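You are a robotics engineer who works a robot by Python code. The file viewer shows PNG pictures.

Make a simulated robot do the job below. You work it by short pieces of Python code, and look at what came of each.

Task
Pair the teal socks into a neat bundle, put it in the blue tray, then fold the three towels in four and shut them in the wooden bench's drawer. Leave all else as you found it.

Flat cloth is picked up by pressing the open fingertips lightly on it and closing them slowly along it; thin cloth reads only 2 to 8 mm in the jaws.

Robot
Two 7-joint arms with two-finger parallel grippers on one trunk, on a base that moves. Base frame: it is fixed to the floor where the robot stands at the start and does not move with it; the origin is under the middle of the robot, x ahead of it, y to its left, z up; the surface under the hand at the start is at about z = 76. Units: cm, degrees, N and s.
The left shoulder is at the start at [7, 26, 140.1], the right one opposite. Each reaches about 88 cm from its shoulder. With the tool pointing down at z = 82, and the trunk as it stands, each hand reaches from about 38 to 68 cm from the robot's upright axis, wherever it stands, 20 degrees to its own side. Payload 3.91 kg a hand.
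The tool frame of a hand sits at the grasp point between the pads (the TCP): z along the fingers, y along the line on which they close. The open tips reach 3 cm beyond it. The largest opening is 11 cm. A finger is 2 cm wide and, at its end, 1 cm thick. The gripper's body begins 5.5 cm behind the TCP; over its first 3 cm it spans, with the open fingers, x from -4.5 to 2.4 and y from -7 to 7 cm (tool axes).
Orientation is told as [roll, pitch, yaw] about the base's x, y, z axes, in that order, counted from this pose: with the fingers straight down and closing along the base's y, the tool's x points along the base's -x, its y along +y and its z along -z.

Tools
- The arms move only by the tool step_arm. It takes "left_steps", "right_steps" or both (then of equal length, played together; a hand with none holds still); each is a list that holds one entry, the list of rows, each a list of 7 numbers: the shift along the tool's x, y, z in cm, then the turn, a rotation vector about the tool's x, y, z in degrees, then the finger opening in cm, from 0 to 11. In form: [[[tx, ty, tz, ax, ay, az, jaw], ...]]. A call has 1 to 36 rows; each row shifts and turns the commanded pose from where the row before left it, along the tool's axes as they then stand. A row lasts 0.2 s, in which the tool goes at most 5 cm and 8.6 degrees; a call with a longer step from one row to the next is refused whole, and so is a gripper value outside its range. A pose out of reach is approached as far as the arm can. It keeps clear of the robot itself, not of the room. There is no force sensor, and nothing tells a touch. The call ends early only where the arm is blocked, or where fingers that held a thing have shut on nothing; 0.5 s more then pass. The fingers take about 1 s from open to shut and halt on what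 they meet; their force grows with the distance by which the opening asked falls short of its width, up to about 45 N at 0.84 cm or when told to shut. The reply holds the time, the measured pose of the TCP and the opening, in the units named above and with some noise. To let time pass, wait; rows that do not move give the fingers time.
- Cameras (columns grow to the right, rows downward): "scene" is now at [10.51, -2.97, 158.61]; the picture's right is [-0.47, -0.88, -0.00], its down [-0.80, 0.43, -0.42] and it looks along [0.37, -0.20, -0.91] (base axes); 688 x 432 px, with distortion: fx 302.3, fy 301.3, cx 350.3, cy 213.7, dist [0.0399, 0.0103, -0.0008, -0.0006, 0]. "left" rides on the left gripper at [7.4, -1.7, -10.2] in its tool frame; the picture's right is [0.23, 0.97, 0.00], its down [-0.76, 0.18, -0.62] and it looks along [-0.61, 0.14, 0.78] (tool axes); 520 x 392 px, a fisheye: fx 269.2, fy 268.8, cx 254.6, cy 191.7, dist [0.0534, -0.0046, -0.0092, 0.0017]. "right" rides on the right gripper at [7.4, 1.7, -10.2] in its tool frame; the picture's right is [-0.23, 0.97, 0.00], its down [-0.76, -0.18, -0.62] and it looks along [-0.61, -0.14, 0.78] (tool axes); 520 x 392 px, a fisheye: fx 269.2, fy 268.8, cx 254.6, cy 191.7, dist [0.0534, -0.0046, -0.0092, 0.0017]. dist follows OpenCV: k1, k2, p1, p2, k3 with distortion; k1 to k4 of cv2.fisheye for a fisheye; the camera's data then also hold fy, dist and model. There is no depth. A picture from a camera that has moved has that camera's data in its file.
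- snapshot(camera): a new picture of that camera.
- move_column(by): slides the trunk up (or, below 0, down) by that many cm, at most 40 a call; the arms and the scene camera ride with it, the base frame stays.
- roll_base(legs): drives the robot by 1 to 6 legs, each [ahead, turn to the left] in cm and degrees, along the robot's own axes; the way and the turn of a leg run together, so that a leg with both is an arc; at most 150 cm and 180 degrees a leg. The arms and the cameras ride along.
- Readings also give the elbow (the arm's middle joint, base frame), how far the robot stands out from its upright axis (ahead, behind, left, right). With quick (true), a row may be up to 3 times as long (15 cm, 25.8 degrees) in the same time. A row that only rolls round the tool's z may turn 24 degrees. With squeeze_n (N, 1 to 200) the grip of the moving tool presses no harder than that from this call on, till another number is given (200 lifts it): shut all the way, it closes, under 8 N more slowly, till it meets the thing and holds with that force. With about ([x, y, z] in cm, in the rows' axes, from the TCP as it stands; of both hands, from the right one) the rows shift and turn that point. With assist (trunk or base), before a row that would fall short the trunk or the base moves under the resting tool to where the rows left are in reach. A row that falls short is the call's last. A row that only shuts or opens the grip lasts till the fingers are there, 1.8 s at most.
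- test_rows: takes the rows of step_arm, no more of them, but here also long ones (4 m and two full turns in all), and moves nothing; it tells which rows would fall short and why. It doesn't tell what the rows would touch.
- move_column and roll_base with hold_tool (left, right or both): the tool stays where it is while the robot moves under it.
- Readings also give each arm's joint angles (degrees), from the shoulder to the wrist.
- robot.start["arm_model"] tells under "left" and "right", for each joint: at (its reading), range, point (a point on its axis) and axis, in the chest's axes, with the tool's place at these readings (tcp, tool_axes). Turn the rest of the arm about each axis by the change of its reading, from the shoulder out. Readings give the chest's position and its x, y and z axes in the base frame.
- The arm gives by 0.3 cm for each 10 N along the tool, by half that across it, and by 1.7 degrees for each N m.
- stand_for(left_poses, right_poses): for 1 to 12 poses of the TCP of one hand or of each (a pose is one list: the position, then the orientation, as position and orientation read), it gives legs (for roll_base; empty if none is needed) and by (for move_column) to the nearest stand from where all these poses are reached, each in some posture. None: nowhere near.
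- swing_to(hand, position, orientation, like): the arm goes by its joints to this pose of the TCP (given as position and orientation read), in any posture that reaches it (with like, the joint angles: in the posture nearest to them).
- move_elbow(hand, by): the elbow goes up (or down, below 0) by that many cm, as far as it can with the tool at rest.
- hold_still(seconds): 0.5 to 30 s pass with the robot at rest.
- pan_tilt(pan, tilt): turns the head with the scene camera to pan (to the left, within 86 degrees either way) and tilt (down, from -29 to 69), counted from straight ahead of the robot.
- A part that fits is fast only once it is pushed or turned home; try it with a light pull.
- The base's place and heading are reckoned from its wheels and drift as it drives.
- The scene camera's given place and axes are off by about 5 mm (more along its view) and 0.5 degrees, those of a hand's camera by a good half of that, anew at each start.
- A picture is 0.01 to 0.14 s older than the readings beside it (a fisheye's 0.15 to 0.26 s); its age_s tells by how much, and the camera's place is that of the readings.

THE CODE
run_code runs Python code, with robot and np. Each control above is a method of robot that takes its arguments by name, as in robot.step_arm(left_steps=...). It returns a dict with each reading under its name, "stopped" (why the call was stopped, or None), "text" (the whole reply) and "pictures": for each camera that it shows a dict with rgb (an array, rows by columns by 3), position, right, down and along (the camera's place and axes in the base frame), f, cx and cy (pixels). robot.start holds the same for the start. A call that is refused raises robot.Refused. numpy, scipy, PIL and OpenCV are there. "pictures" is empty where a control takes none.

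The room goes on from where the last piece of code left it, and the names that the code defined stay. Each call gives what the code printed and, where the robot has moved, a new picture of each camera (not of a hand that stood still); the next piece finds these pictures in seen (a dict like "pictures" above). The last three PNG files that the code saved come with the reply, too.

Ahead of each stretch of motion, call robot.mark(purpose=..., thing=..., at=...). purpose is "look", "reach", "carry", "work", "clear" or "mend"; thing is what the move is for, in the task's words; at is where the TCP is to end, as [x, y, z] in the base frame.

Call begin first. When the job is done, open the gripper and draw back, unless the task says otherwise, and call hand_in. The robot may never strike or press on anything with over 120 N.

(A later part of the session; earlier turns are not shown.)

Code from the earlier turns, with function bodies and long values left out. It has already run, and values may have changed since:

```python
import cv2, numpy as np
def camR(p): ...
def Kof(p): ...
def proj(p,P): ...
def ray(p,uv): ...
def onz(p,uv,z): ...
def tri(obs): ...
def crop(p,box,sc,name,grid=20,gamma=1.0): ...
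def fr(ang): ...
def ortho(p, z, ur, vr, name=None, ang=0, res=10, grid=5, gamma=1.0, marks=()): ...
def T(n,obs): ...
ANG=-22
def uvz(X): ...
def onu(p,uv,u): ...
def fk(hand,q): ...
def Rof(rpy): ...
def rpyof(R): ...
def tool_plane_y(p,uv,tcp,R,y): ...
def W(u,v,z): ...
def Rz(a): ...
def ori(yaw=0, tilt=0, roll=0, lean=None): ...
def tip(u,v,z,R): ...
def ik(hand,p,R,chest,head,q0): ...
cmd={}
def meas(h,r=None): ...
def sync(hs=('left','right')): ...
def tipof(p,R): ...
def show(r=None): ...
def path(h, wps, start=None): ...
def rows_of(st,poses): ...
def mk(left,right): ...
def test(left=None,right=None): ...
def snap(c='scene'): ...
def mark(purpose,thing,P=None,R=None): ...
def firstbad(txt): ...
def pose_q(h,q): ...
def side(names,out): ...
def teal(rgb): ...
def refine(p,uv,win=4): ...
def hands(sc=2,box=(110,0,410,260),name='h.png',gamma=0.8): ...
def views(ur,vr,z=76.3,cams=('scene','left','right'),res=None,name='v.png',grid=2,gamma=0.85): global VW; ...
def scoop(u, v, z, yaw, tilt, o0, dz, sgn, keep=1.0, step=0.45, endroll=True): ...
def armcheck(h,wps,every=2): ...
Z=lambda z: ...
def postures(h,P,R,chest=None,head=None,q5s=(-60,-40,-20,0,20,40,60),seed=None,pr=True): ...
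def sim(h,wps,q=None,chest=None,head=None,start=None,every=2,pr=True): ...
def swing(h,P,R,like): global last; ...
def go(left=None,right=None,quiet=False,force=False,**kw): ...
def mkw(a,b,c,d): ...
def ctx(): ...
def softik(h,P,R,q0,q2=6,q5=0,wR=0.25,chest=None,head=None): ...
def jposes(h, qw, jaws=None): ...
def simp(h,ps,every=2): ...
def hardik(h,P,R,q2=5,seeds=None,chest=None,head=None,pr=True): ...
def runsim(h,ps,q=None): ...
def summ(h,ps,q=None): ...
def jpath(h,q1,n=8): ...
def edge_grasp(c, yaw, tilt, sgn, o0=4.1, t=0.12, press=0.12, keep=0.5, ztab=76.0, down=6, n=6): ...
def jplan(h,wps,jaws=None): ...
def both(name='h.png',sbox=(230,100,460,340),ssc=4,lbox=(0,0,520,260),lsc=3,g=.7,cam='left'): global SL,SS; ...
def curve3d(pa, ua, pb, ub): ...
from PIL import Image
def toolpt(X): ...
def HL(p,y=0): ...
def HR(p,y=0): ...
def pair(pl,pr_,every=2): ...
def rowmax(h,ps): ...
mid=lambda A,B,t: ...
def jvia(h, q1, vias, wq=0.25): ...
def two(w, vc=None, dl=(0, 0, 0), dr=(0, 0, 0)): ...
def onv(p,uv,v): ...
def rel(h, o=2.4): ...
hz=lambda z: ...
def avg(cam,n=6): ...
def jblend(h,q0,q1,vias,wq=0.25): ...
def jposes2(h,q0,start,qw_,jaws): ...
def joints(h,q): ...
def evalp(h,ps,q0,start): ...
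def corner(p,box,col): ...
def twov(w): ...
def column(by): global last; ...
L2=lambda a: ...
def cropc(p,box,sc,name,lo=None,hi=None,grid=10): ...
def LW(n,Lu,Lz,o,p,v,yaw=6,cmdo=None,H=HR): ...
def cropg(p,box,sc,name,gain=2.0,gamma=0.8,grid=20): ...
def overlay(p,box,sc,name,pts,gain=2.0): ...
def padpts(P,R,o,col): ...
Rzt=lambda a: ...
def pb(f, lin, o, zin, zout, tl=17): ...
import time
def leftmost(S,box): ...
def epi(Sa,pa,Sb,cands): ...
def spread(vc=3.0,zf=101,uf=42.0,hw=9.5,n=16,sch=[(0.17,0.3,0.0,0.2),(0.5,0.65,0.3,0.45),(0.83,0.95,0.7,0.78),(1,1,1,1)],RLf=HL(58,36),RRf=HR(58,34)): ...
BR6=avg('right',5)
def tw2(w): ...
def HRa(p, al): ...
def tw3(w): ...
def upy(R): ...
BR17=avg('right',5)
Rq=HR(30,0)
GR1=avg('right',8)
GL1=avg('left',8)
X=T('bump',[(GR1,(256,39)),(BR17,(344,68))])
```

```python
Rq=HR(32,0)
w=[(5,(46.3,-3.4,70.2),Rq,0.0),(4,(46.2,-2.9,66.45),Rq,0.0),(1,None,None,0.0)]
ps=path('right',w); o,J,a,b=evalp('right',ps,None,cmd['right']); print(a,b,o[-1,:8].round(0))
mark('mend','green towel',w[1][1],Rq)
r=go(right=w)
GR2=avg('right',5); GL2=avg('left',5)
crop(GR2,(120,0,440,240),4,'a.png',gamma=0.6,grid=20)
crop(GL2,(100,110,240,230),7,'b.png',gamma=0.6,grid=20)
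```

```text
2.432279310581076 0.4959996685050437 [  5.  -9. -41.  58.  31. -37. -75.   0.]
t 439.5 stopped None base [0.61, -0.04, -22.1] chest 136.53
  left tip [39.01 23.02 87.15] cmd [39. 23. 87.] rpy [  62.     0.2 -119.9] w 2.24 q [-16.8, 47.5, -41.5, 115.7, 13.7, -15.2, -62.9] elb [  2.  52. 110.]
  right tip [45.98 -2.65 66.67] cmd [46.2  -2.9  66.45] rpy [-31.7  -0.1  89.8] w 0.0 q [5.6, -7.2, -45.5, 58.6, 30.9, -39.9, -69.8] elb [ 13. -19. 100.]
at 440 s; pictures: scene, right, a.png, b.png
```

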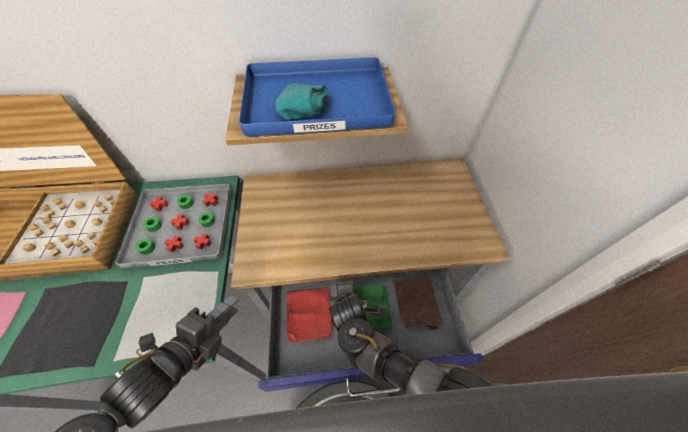

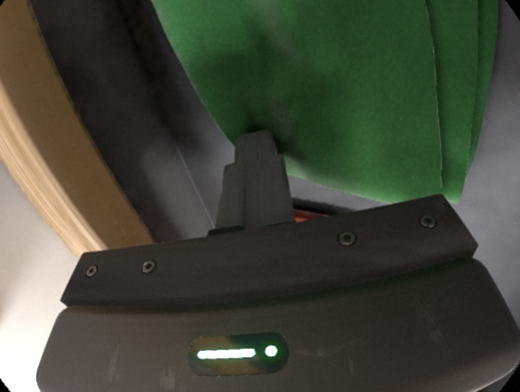

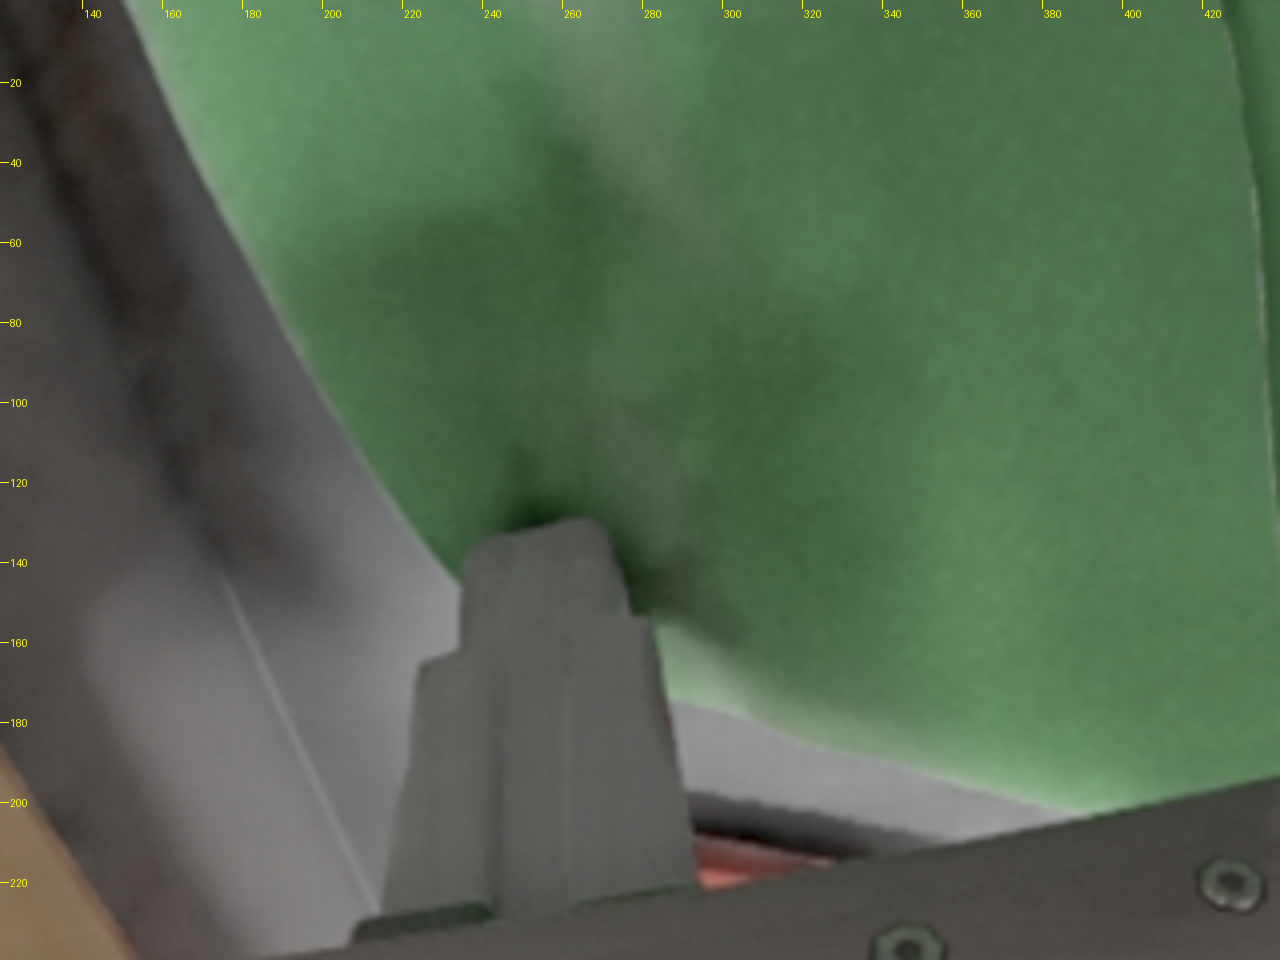

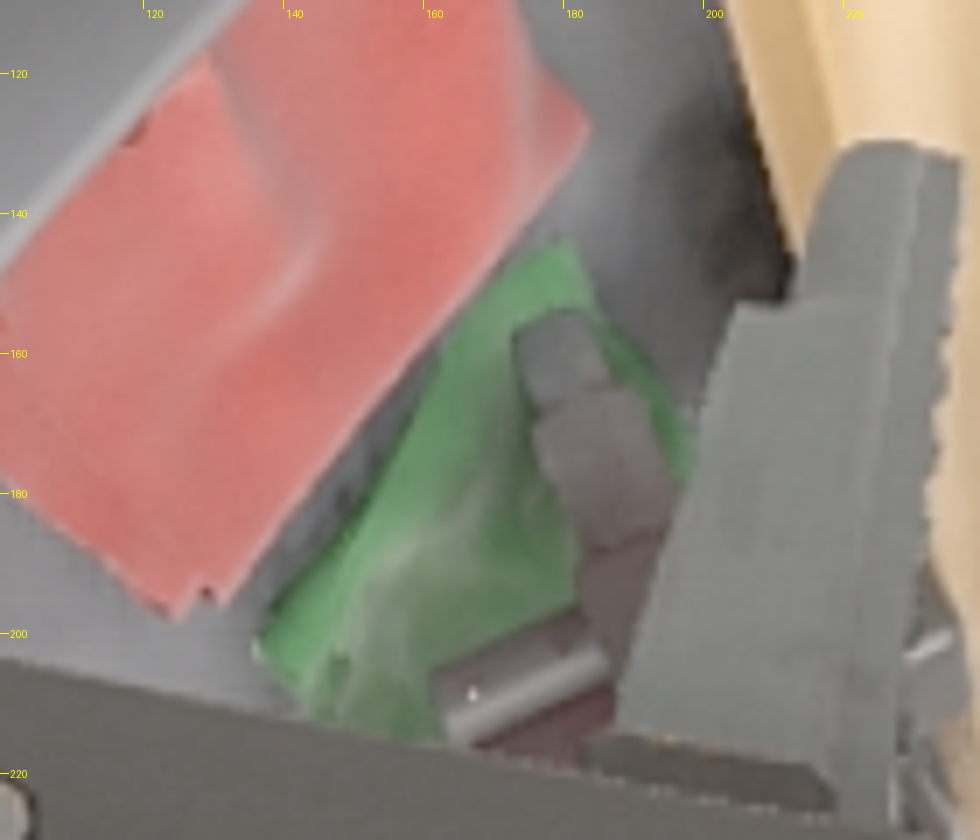

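```python
w=[(2,(46.2,-2.9,66.1),Rq,0.0),(2,(46.3,-3.2,67.2),Rq,0.0),(3,(46.9,-7.5,67.1),Rq,0.0),(3,(47.0,-12.3,67.1),Rq,0.0),(2,(46.9,-12.6,66.3),Rq,0.0),(1,None,None,0.0),(4,(42.5,-11.5,73),HR(31,0),0.0)]
mark('mend','green towel',w[4][1],Rq)
r=go(right=w)
time.sleep(0.5)
GR3=avg('right',6); GL3=avg('left',6)
crop(GR3,(120,0,440,240),4,'a.png',gamma=0.6,grid=20)
crop(GL3,(100,110,240,230),7,'b.png',gamma=0.6,grid=20)
```

```text
t 443.6 stopped None base [0.61, -0.04, -22.1] chest 136.52
  left tip [39.01 23.   87.14] cmd [39. 23. 87.] rpy [  62.     0.2 -119.9] w 2.24 q [-16.8, 47.4, -41.5, 115.7, 13.7, -15.2, -62.9] elb [  2.  52. 110.]
  right tip [ 42.24 -11.31  73.03] cmd [ 42.5 -11.5  73. ] rpy [-31.1  -0.2  89.8] w 0.0 q [-3.5, 7.6, -45.7, 90.3, 35.0, -54.9, -76.6] elb [  7. -29.  99.]
at 444 s; pictures: scene, right, a.png, b.png
```

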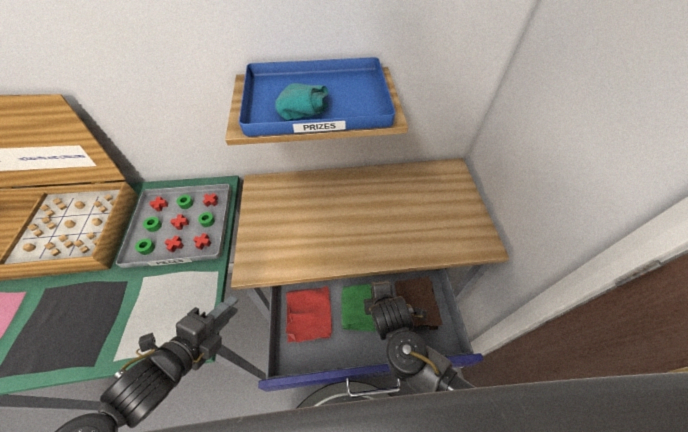

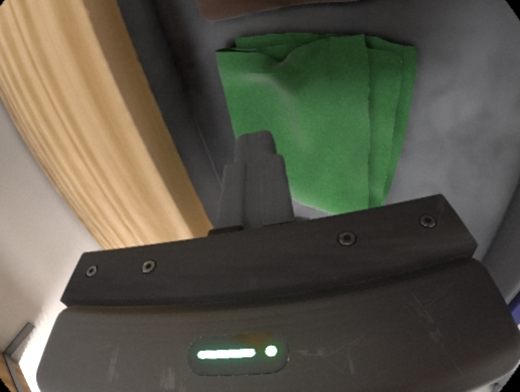

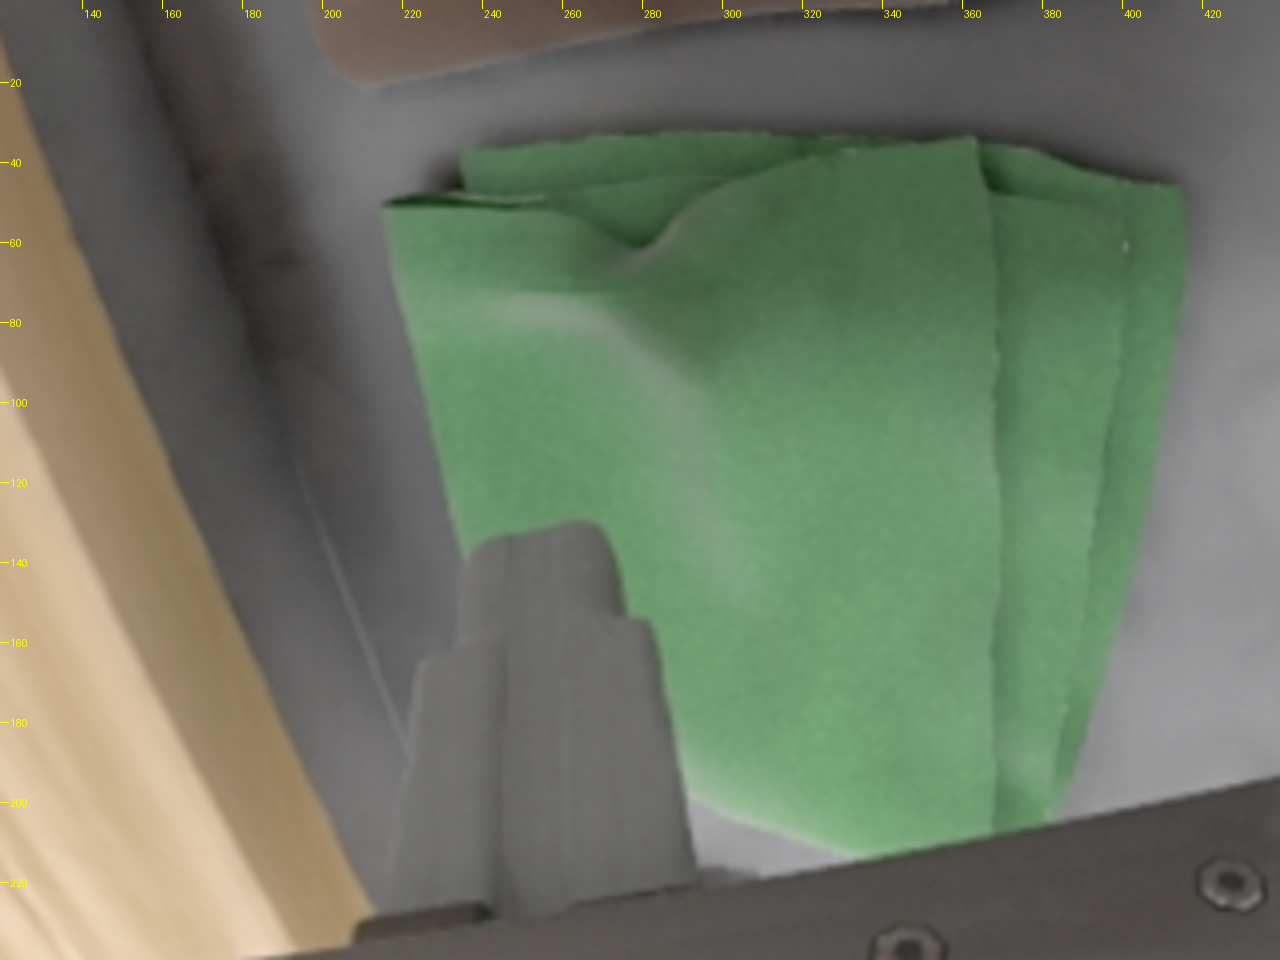

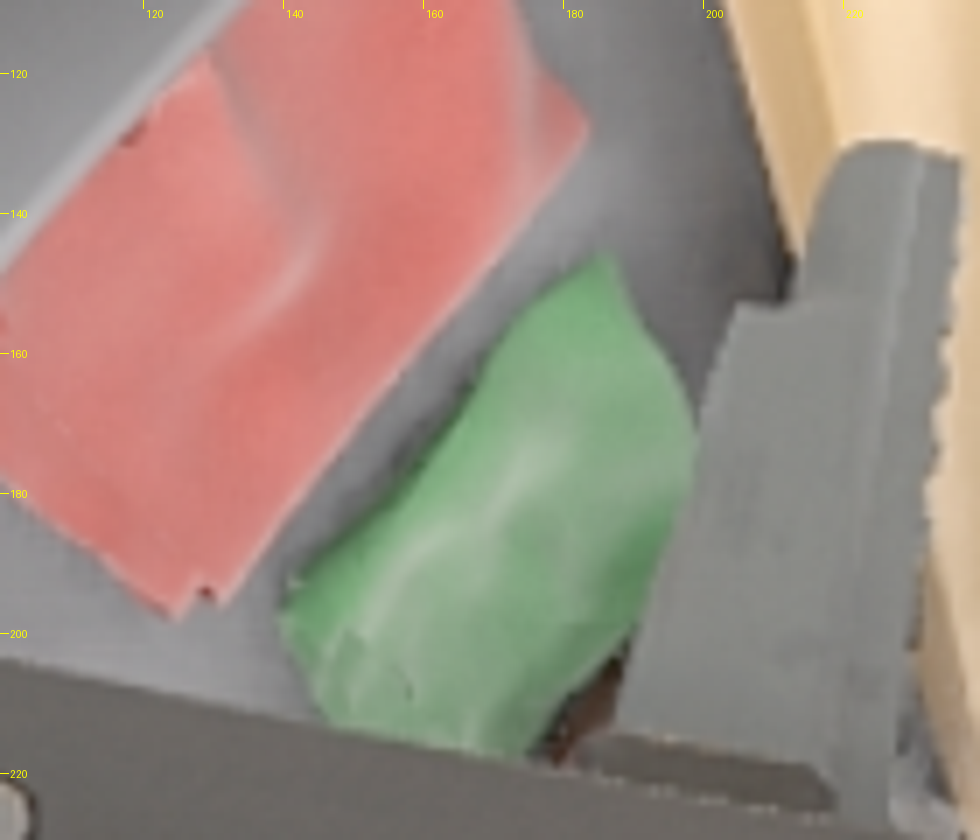

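```python
GS3=avg('scene',10)
crop(GS3,(330,272,400,340),14,'a.png',gamma=0.6,grid=10)
ortho(GR3,66.0,(30,54),(-20,2),'t1.png',ang=ANG,res=40,grid=2,gamma=0.6)
ortho(GS3,66.0,(30,54),(-20,2),'t2.png',ang=ANG,res=40,grid=2,gamma=0.6)
side(['t1.png','t2.png'],'b.png')
for px in [(215,50),(225,92),(235,135)]:
    print(px,[ (z,np.round(uvz(onz(GR3,[px],z)[0]),1).tolist(),proj(GL3,onz(GR3,[px],z)).round(0).tolist()[0],proj(GS3,onz(GR3,[px],z)).round(0).tolist()[0]) for z in (66,67,68,69)])
```

```text
(215, 50) [(66, [49.0, -16.1, 66.0], [201.0, 179.0], [387.0, 280.0]), (67, [48.1, -16.2, 67.0], [202.0, 184.0], [388.0, 282.0]), (68, [47.3, -16.4, 68.0], [204.0, 190.0], [390.0, 283.0]), (69, [46.4, -16.5, 69.0], [206.0, 195.0], [391.0, 285.0])]
(225, 92) [(66, [49.3, -12.3, 66.0], [198.0, 169.0], [375.0, 281.0]), (67, [48.4, -12.7, 67.0], [200.0, 176.0], [377.0, 282.0]), (68, [47.5, -13.0, 68.0], [201.0, 182.0], [379.0, 283.0]), (69, [46.6, -13.4, 69.0], [203.0, 188.0], [381.0, 285.0])]
(235, 135) [(66, [49.6, -7.9, 66.0], [194.0, 157.0], [361.0, 281.0]), (67, [48.7, -8.6, 67.0], [196.0, 164.0], [363.0, 282.0]), (68, [47.8, -9.2, 68.0], [198.0, 171.0], [366.0, 284.0]), (69, [46.9, -9.8, 69.0], [200.0, 178.0], [368.0, 285.0])]
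at 444 s; pictures: a.png, b.png
```

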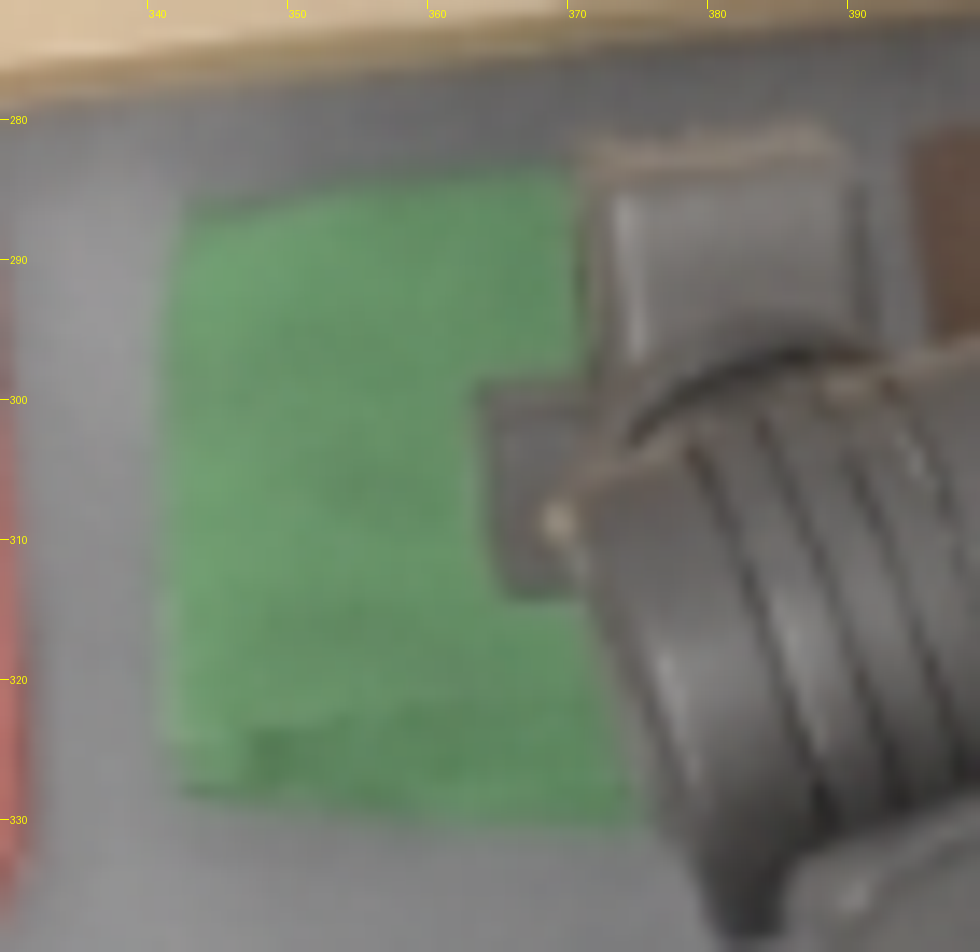

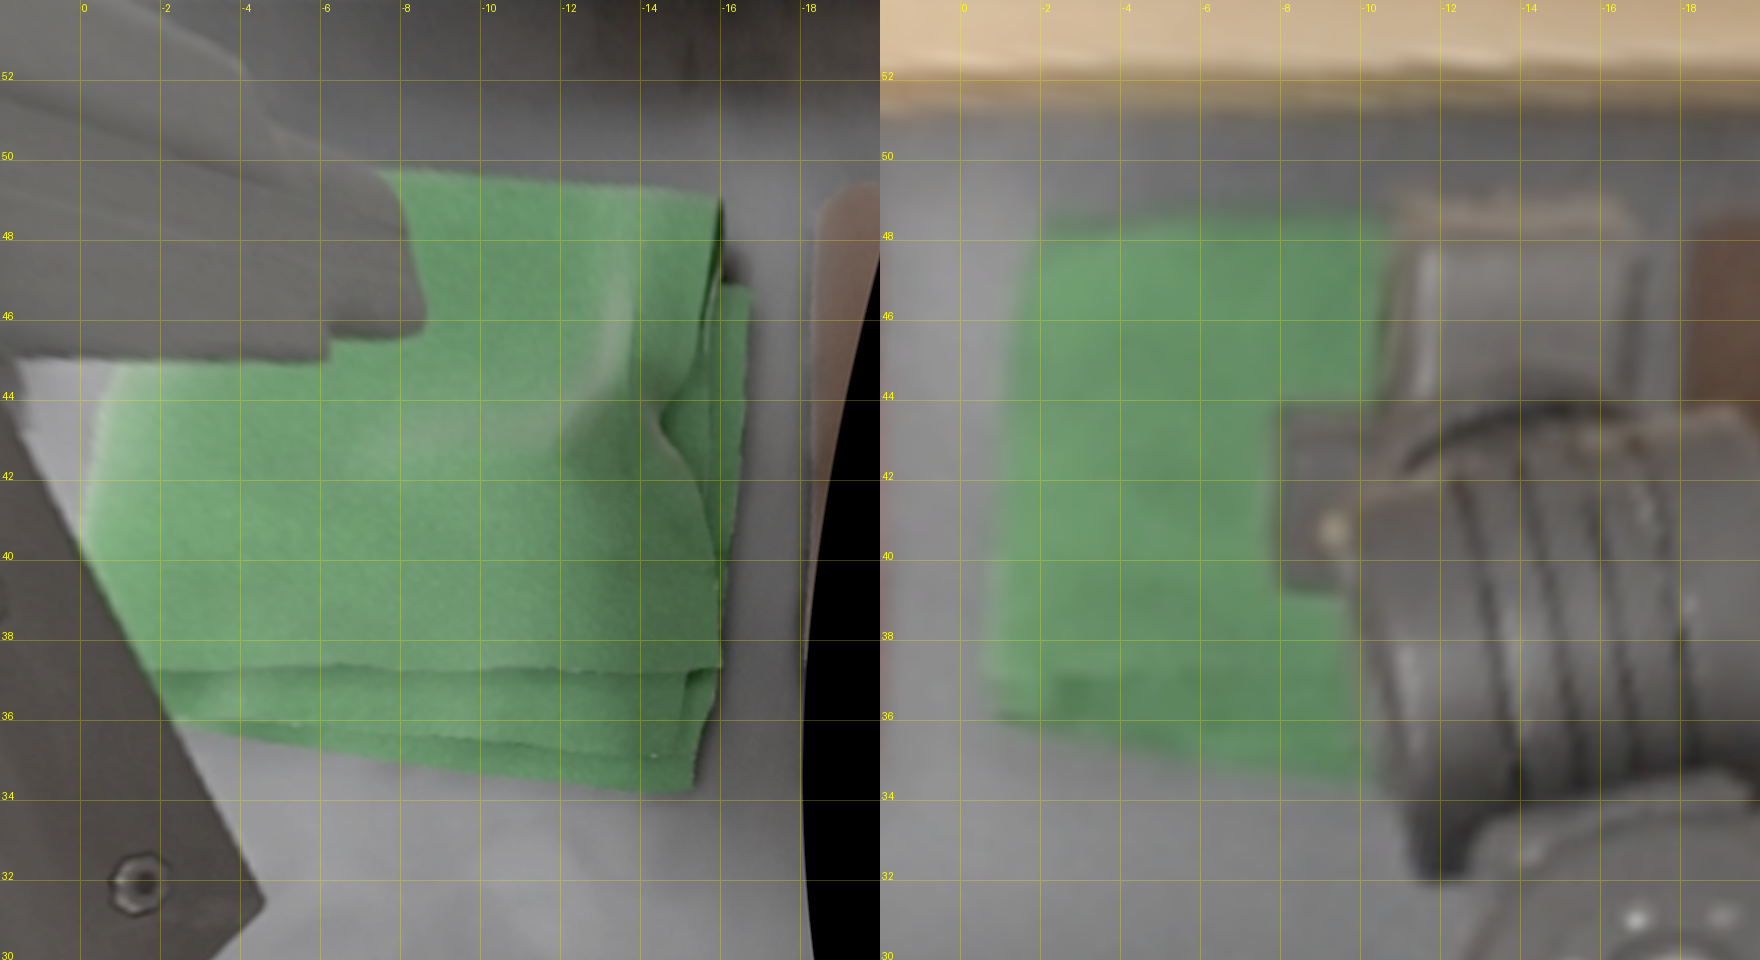

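```python
for ua,p0 in ((17.6,12),(17.6,6),(17.8,20)):
    w=[(3,(36,-10.5,77),HR(28,0),0),(6,(21,-8,77.2),HR(p0+2,0),0),(2,(ua,-7.6,73.5),HR(p0,0),0),(3,(ua,-7.6,67.4),HR(p0,0),0)]
    w2=[(3,(21,-7.6,67.4),HR(p0+2,0),0),(8,(40,-7.6,67.4),HR(30,0),0),(3,(44,-7.6,67.4),HR(32,0),0)]
    ps=path('right',w+w2); o,J,a,b=evalp('right',ps,None,cmd['right']); print(ua,p0,round(a,1),round(b,1),o[:,5].min().round(0),o[13,:8].round(0),J[13,3:6].round(0).tolist(),o[-1,:8].round(0))
    print(robot.test_rows(right_steps=[rows_of(cmd['right'],ps)])['text'])
```

```text
17.6 12 3.2 2.6 -65.0 [-28.  -2. -42.  92.  46. -51. -95.   0.] [[-8.0, -23.0, 102.0], [6.0, -7.0, 92.0], [13.0, -8.0, 89.0]] [ -3.  -6. -33.  71.  29. -38. -84.   0.]
every row is in reach
17.6 6 3.2 3.8 -67.0 [ -31.  -15.  -25.   92.   45.  -52. -117.    0.] [[-9.0, -15.0, 104.0], [9.0, -5.0, 93.0], [15.0, -8.0, 89.0]] [  -7.  -15.  -16.   71.   26.  -33. -101.    0.]
every row is in reach
17.8 20 3.2 1.1 -63.0 [-21.   8. -63.  89.  52. -48. -77.   0.] [[-5.0, -29.0, 101.0], [3.0, -9.0, 91.0], [10.0, -8.0, 88.0]] [  2.   2. -48.  71.  30. -44. -67.   0.]
every row is in reach
at 444 s; pictures: scene
```

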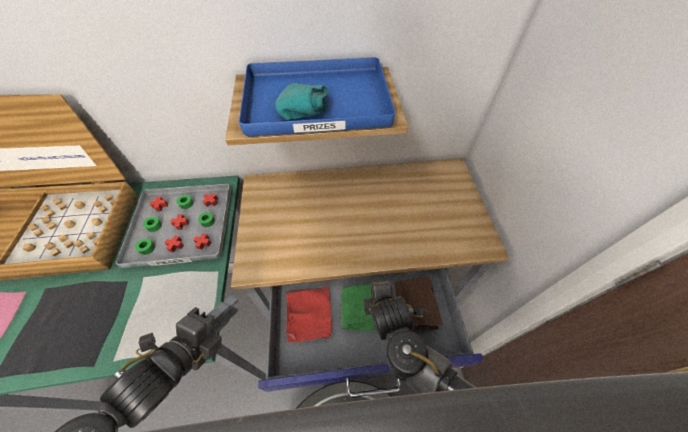

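```python
w=[(3,(36,-10.5,76.6),HR(28,0),0),(5,(21.5,-8,76.8),HR(20,0),0),(2,(18.0,-7.6,73.3),HR(18,0),0),(3,(17.9,-7.6,67.0),HR(18,0),0)]
mark('reach','drawer',w[-1][1],w[-1][2])
r=go(right=w)
FS=avg('scene',12); FR=avg('right',4)
ortho(FS,66.0,(28,54),(-34,18),'a.png',ang=ANG,res=32,grid=4,gamma=0.7)
crop(FR,(120,20,400,240),4,'b.png',gamma=0.7,grid=20)
print(proj(FR,np.array([W(20,-13,68.65),W(20,-7.6,68.65),W(23.5,-13,73.6)])).round(0).tolist())
```

```text
t 446.6 stopped None base [0.61, -0.04, -22.1] chest 136.55
  left tip [39.02 22.99 87.13] cmd [39. 23. 87.] rpy [  62.     0.2 -119.9] w 2.24 q [-16.8, 47.4, -41.5, 115.6, 13.7, -15.1, -62.9] elb [  2.  52. 110.]
  right tip [17.57 -7.32 67.06] cmd [17.9 -7.6 67. ] rpy [-17.8  -0.1  90. ] w 0.0 q [-28.3, 0.7, -46.5, 89.9, 45.6, -43.8, -88.7] elb [ -8. -24. 102.]
[[169.0, 70.0], [204.0, 164.0], [48.0, 132.0]]
at 447 s; pictures: scene, right, a.png, b.png
```

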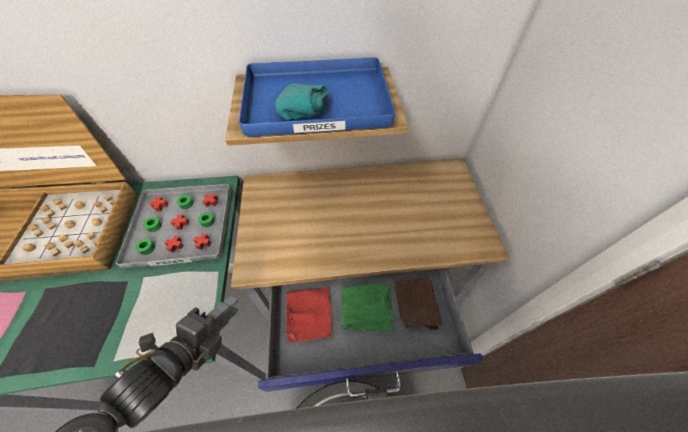

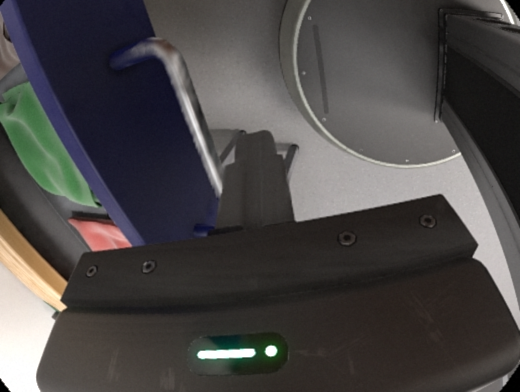

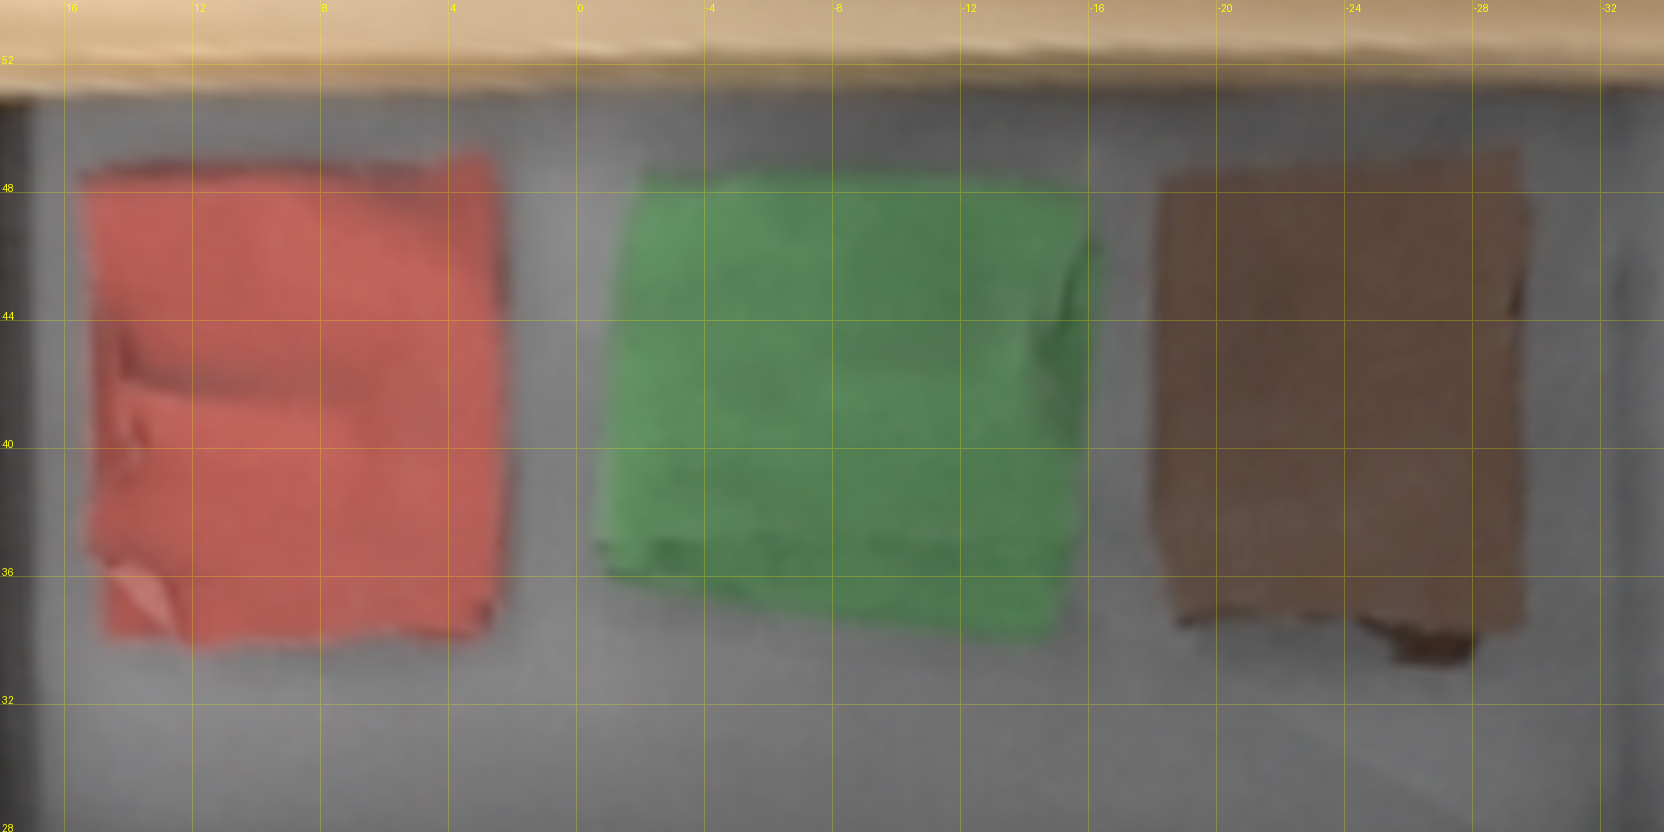

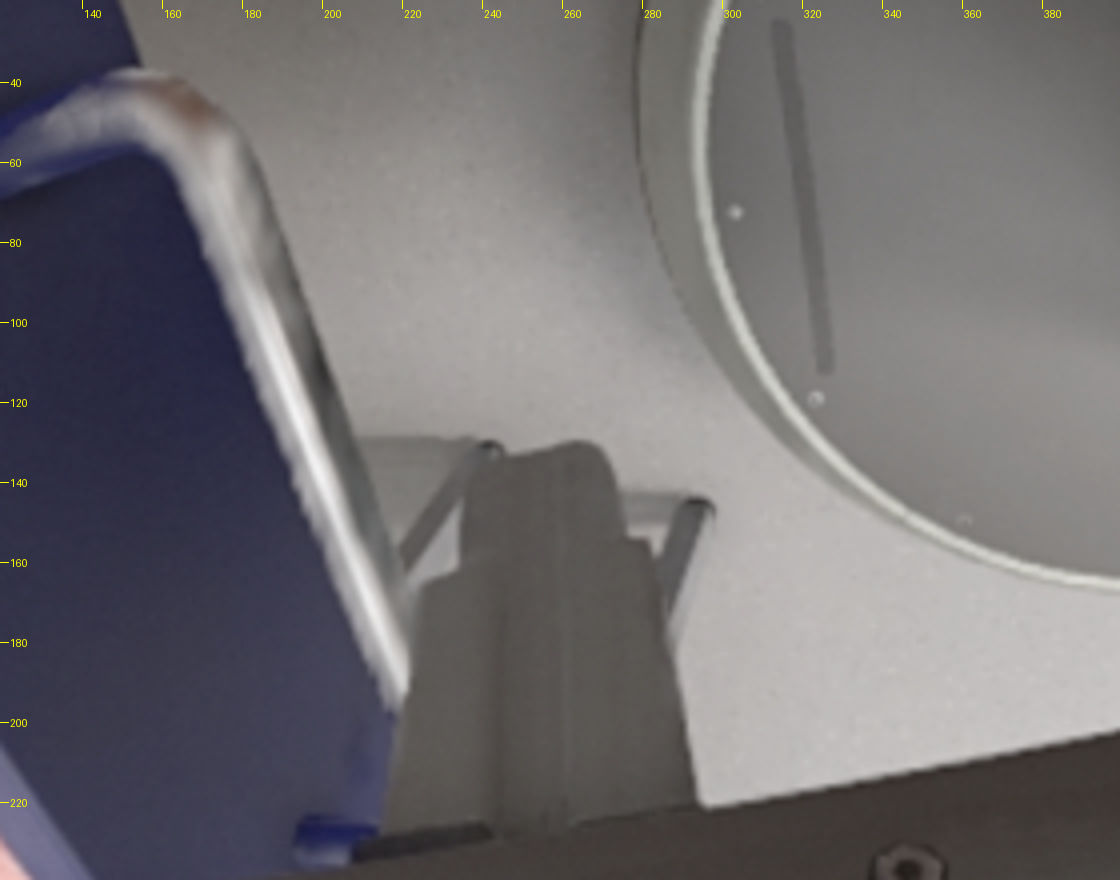

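```python
w=[(3,(20.5,-7.6,67.0),HR(19,0),0),(8,(40.5,-7.6,67.0),HR(29,0),0),(3,(44.3,-7.6,67.0),HR(30,0),0),(3,(45.5,-7.6,67.0),HR(30,0),0)]
mark('work','drawer',w[-1][1],w[-1][2])
r=go(right=w)
FR=avg('right',4); FL=avg('left',4)
crop(FR,(0,0,320,240),4,'a.png',gamma=0.7,grid=20)
crop(FL,(100,0,260,230),5,'b.png',gamma=0.7,grid=20)
```

```text
t 450.3 stopped None base [0.61, -0.04, -22.2] chest 136.55
  left tip [39.02 23.   87.12] cmd [39. 23. 87.] rpy [  62.     0.2 -119.9] w 2.24 q [-16.8, 47.4, -41.5, 115.6, 13.7, -15.1, -62.9] elb [  2.  52. 110.]
  right tip [45.28 -7.34 67.07] cmd [45.5 -7.6 67. ] rpy [-29.7  -0.2  89.7] w 0.0 q [0.4, -4.9, -35.2, 68.0, 27.6, -42.3, -79.0] elb [ 10. -21.  99.]
at 450 s; pictures: scene, right, a.png, b.png
```

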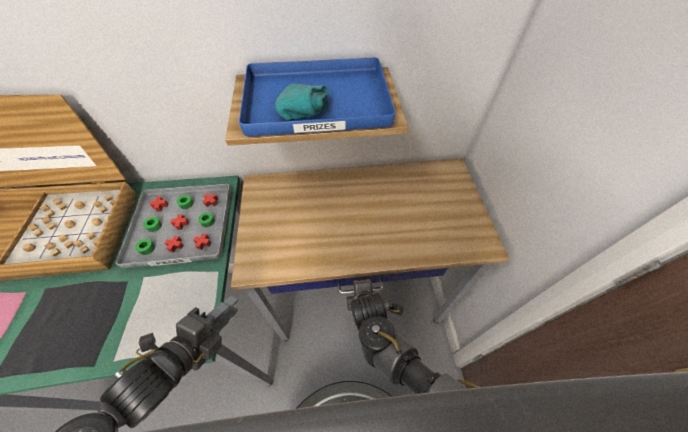

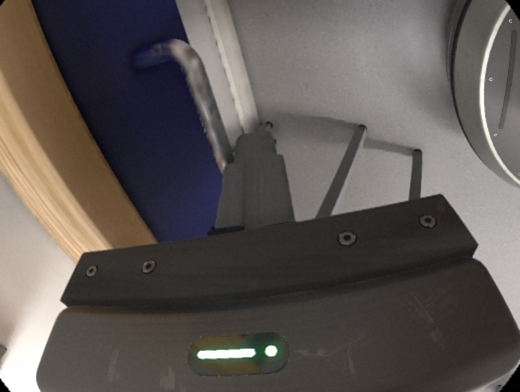

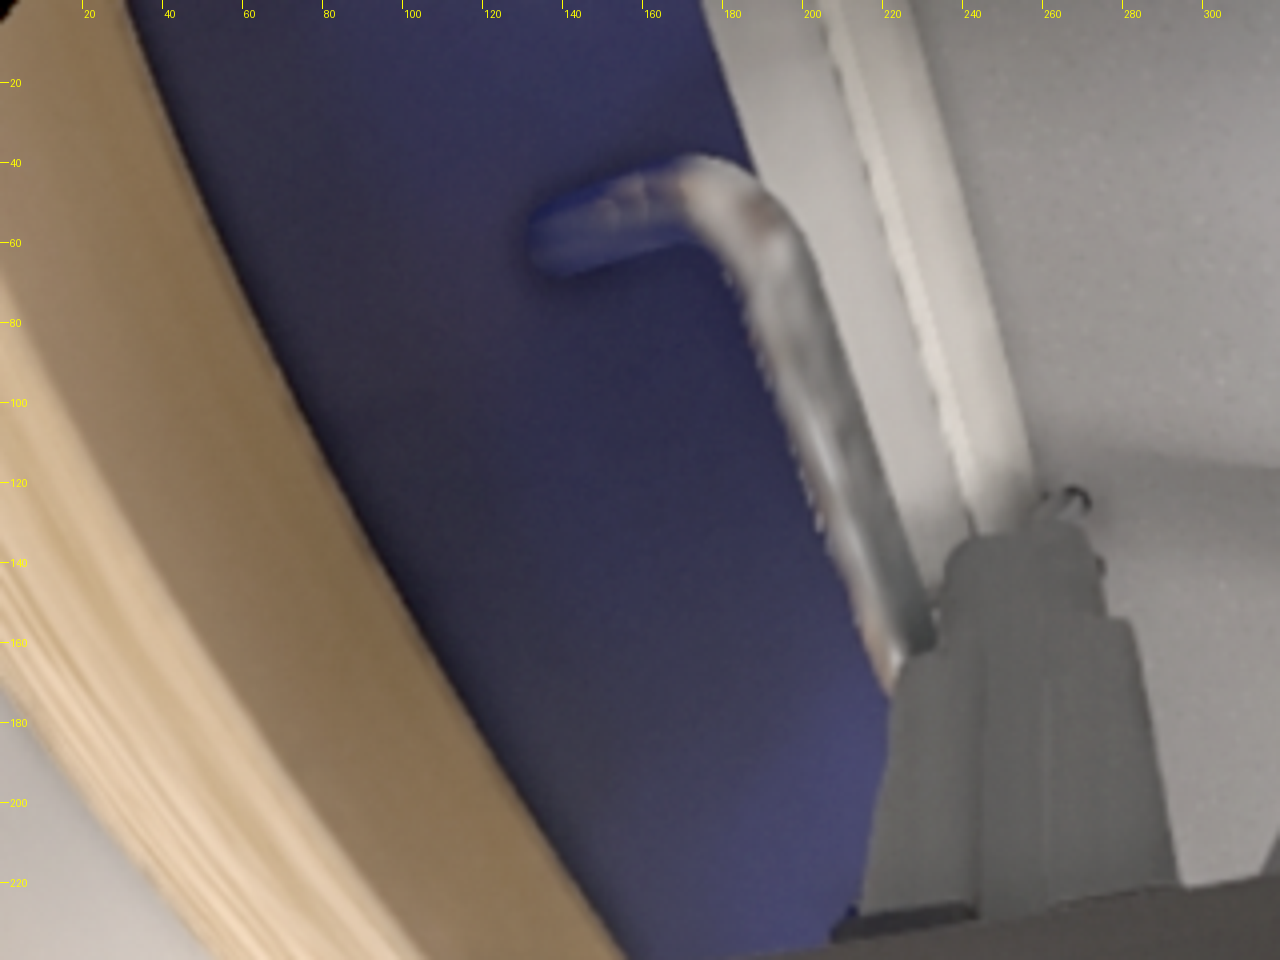

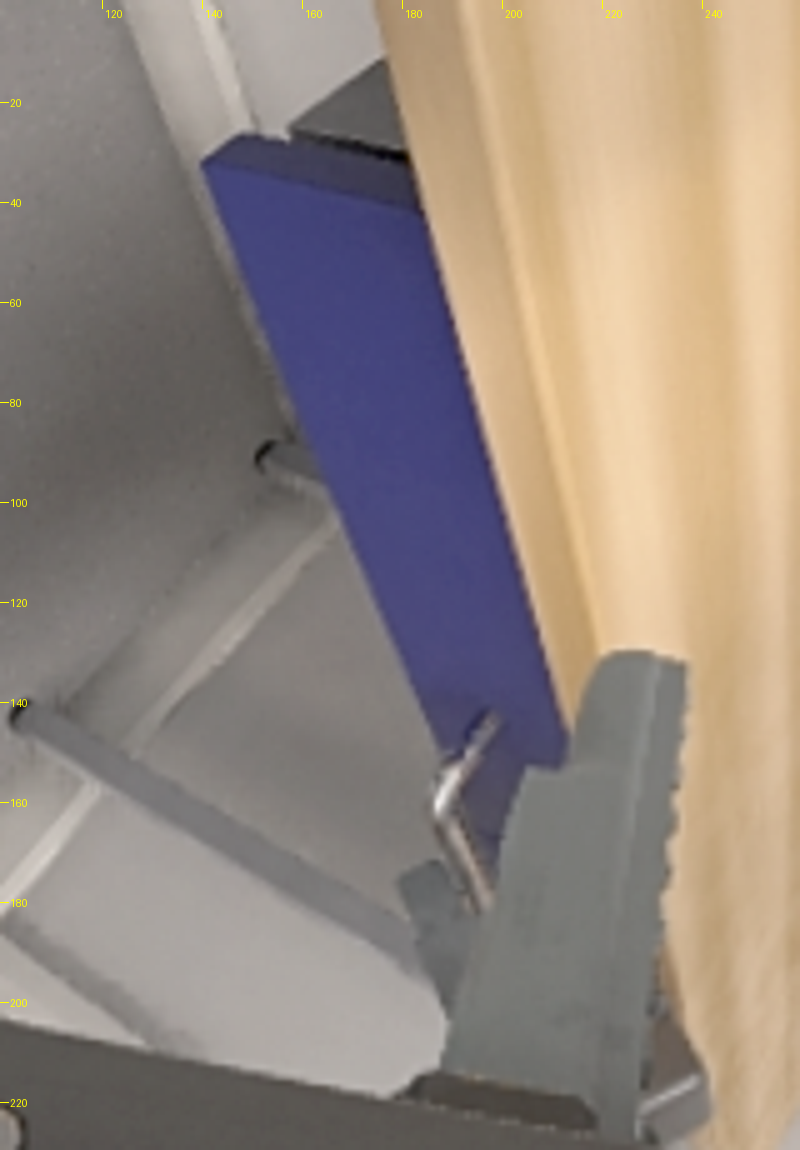

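```python
FL0=avg('left',10)
r=go(right=[(3,(46.0,-7.6,67.0),HR(30,0),0)])
FL1=avg('left',10)
crop(FL0,(130,5,200,55),12,'a.png',gamma=0.7,grid=10); crop(FL1,(130,5,200,55),12,'b.png',gamma=0.7,grid=10); side(['a.png','b.png'],'c.png')
```

```text
t 451.1 stopped None base [0.61, -0.04, -22.1] chest 136.55
  left tip [38.98 22.99 87.16] cmd [39. 23. 87.] rpy [  62.1    0.2 -119.9] w 2.24 q [-16.8, 47.4, -41.5, 115.6, 13.7, -15.1, -62.9] elb [  2.  52. 110.]
  right tip [45.49 -7.34 67.01] cmd [46.  -7.6 67. ] rpy [-29.5  -0.2  89.8] w 0.0 q [0.8, -5.0, -35.0, 67.5, 27.1, -42.3, -78.9] elb [ 11. -21.  99.]
at 451 s; pictures: scene, c.png
```

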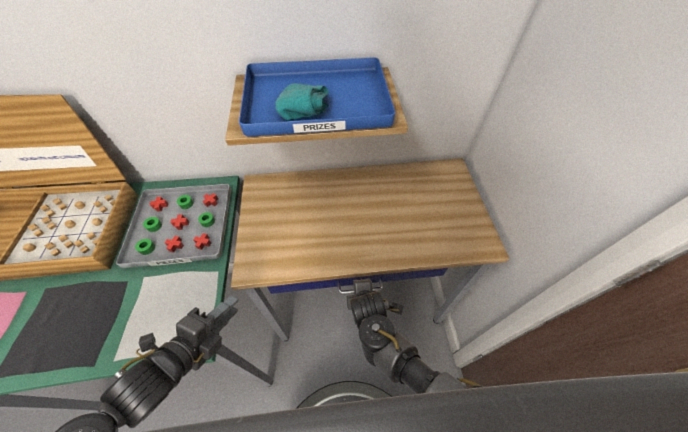

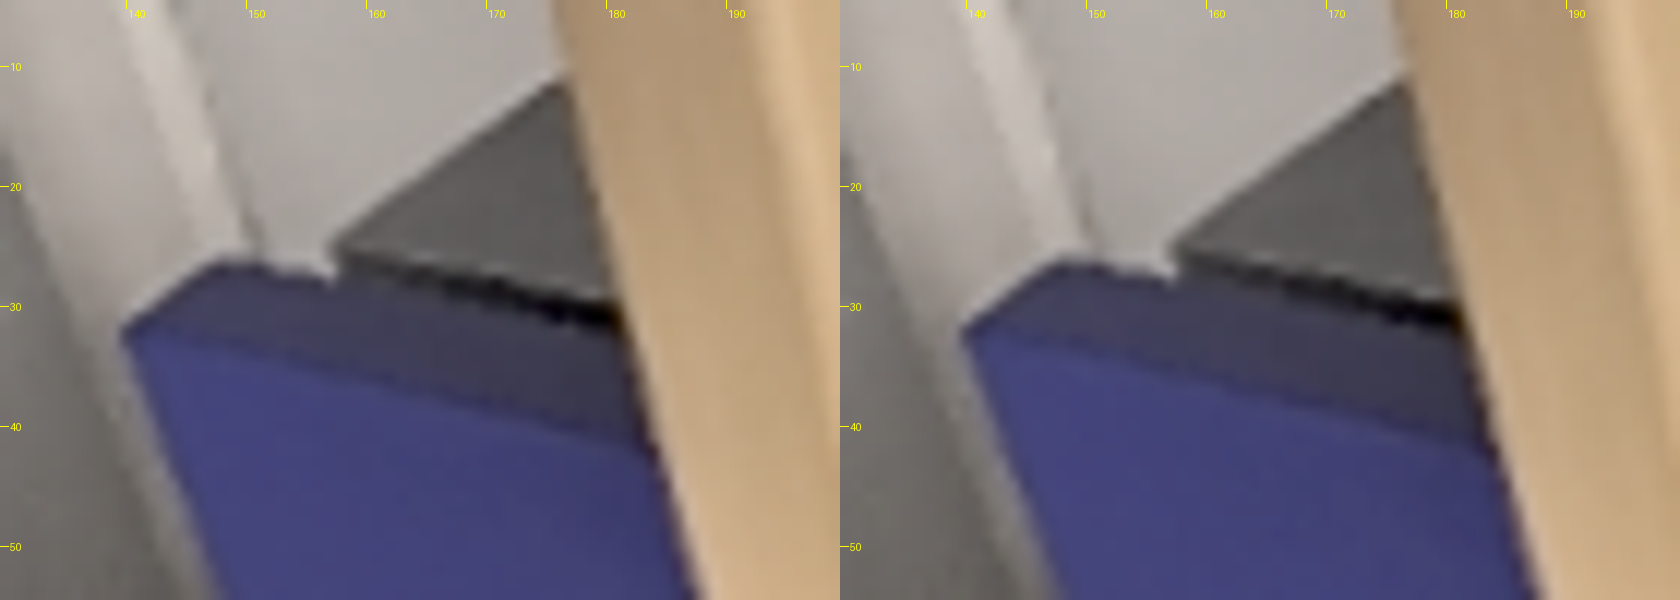

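```python
w=[(3,(41.0,-8.5,69.0),HR(31,0),0),(7,(34,-20,86),HR(45,5),6.0)]
mark('clear','drawer',w[-1][1],w[-1][2])
r=go(right=w,left=[(3,None,None,2.4),(7,None,None,6.0)])
ES=avg('scene',10); EL=avg('left',8)
S0=robot.start['pictures']['scene']
crop(ES,(230,50,410,145),6,'a.png',gamma=0.8,grid=0)
crop(EL,(130,5,200,55),8,'b.png',gamma=0.7,grid=10)
Image.fromarray(np.vstack([S0['rgb'],ES['rgb']])).resize((1032,1296),Image.BICUBIC).save('c.png')
```

```text
t 453.5 stopped None base [0.61, -0.04, -22.1] chest 136.55
  left tip [39.04 22.97 87.15] cmd [39. 23. 87.] rpy [  62.2    0.1 -119.9] w 6.05 q [-16.8, 47.4, -41.5, 115.5, 13.6, -14.9, -62.8] elb [  2.  52. 110.]
  right tip [ 33.71 -19.84  86.03] cmd [ 34. -20.  86.] rpy [-44.6  -0.2  95.1] w 5.99 q [-26.3, 20.8, -39.5, 126.6, 42.6, -46.8, -95.4] elb [ -6. -38. 103.]
at 454 s; pictures: scene, right, left, a.png, b.png, c.png
```

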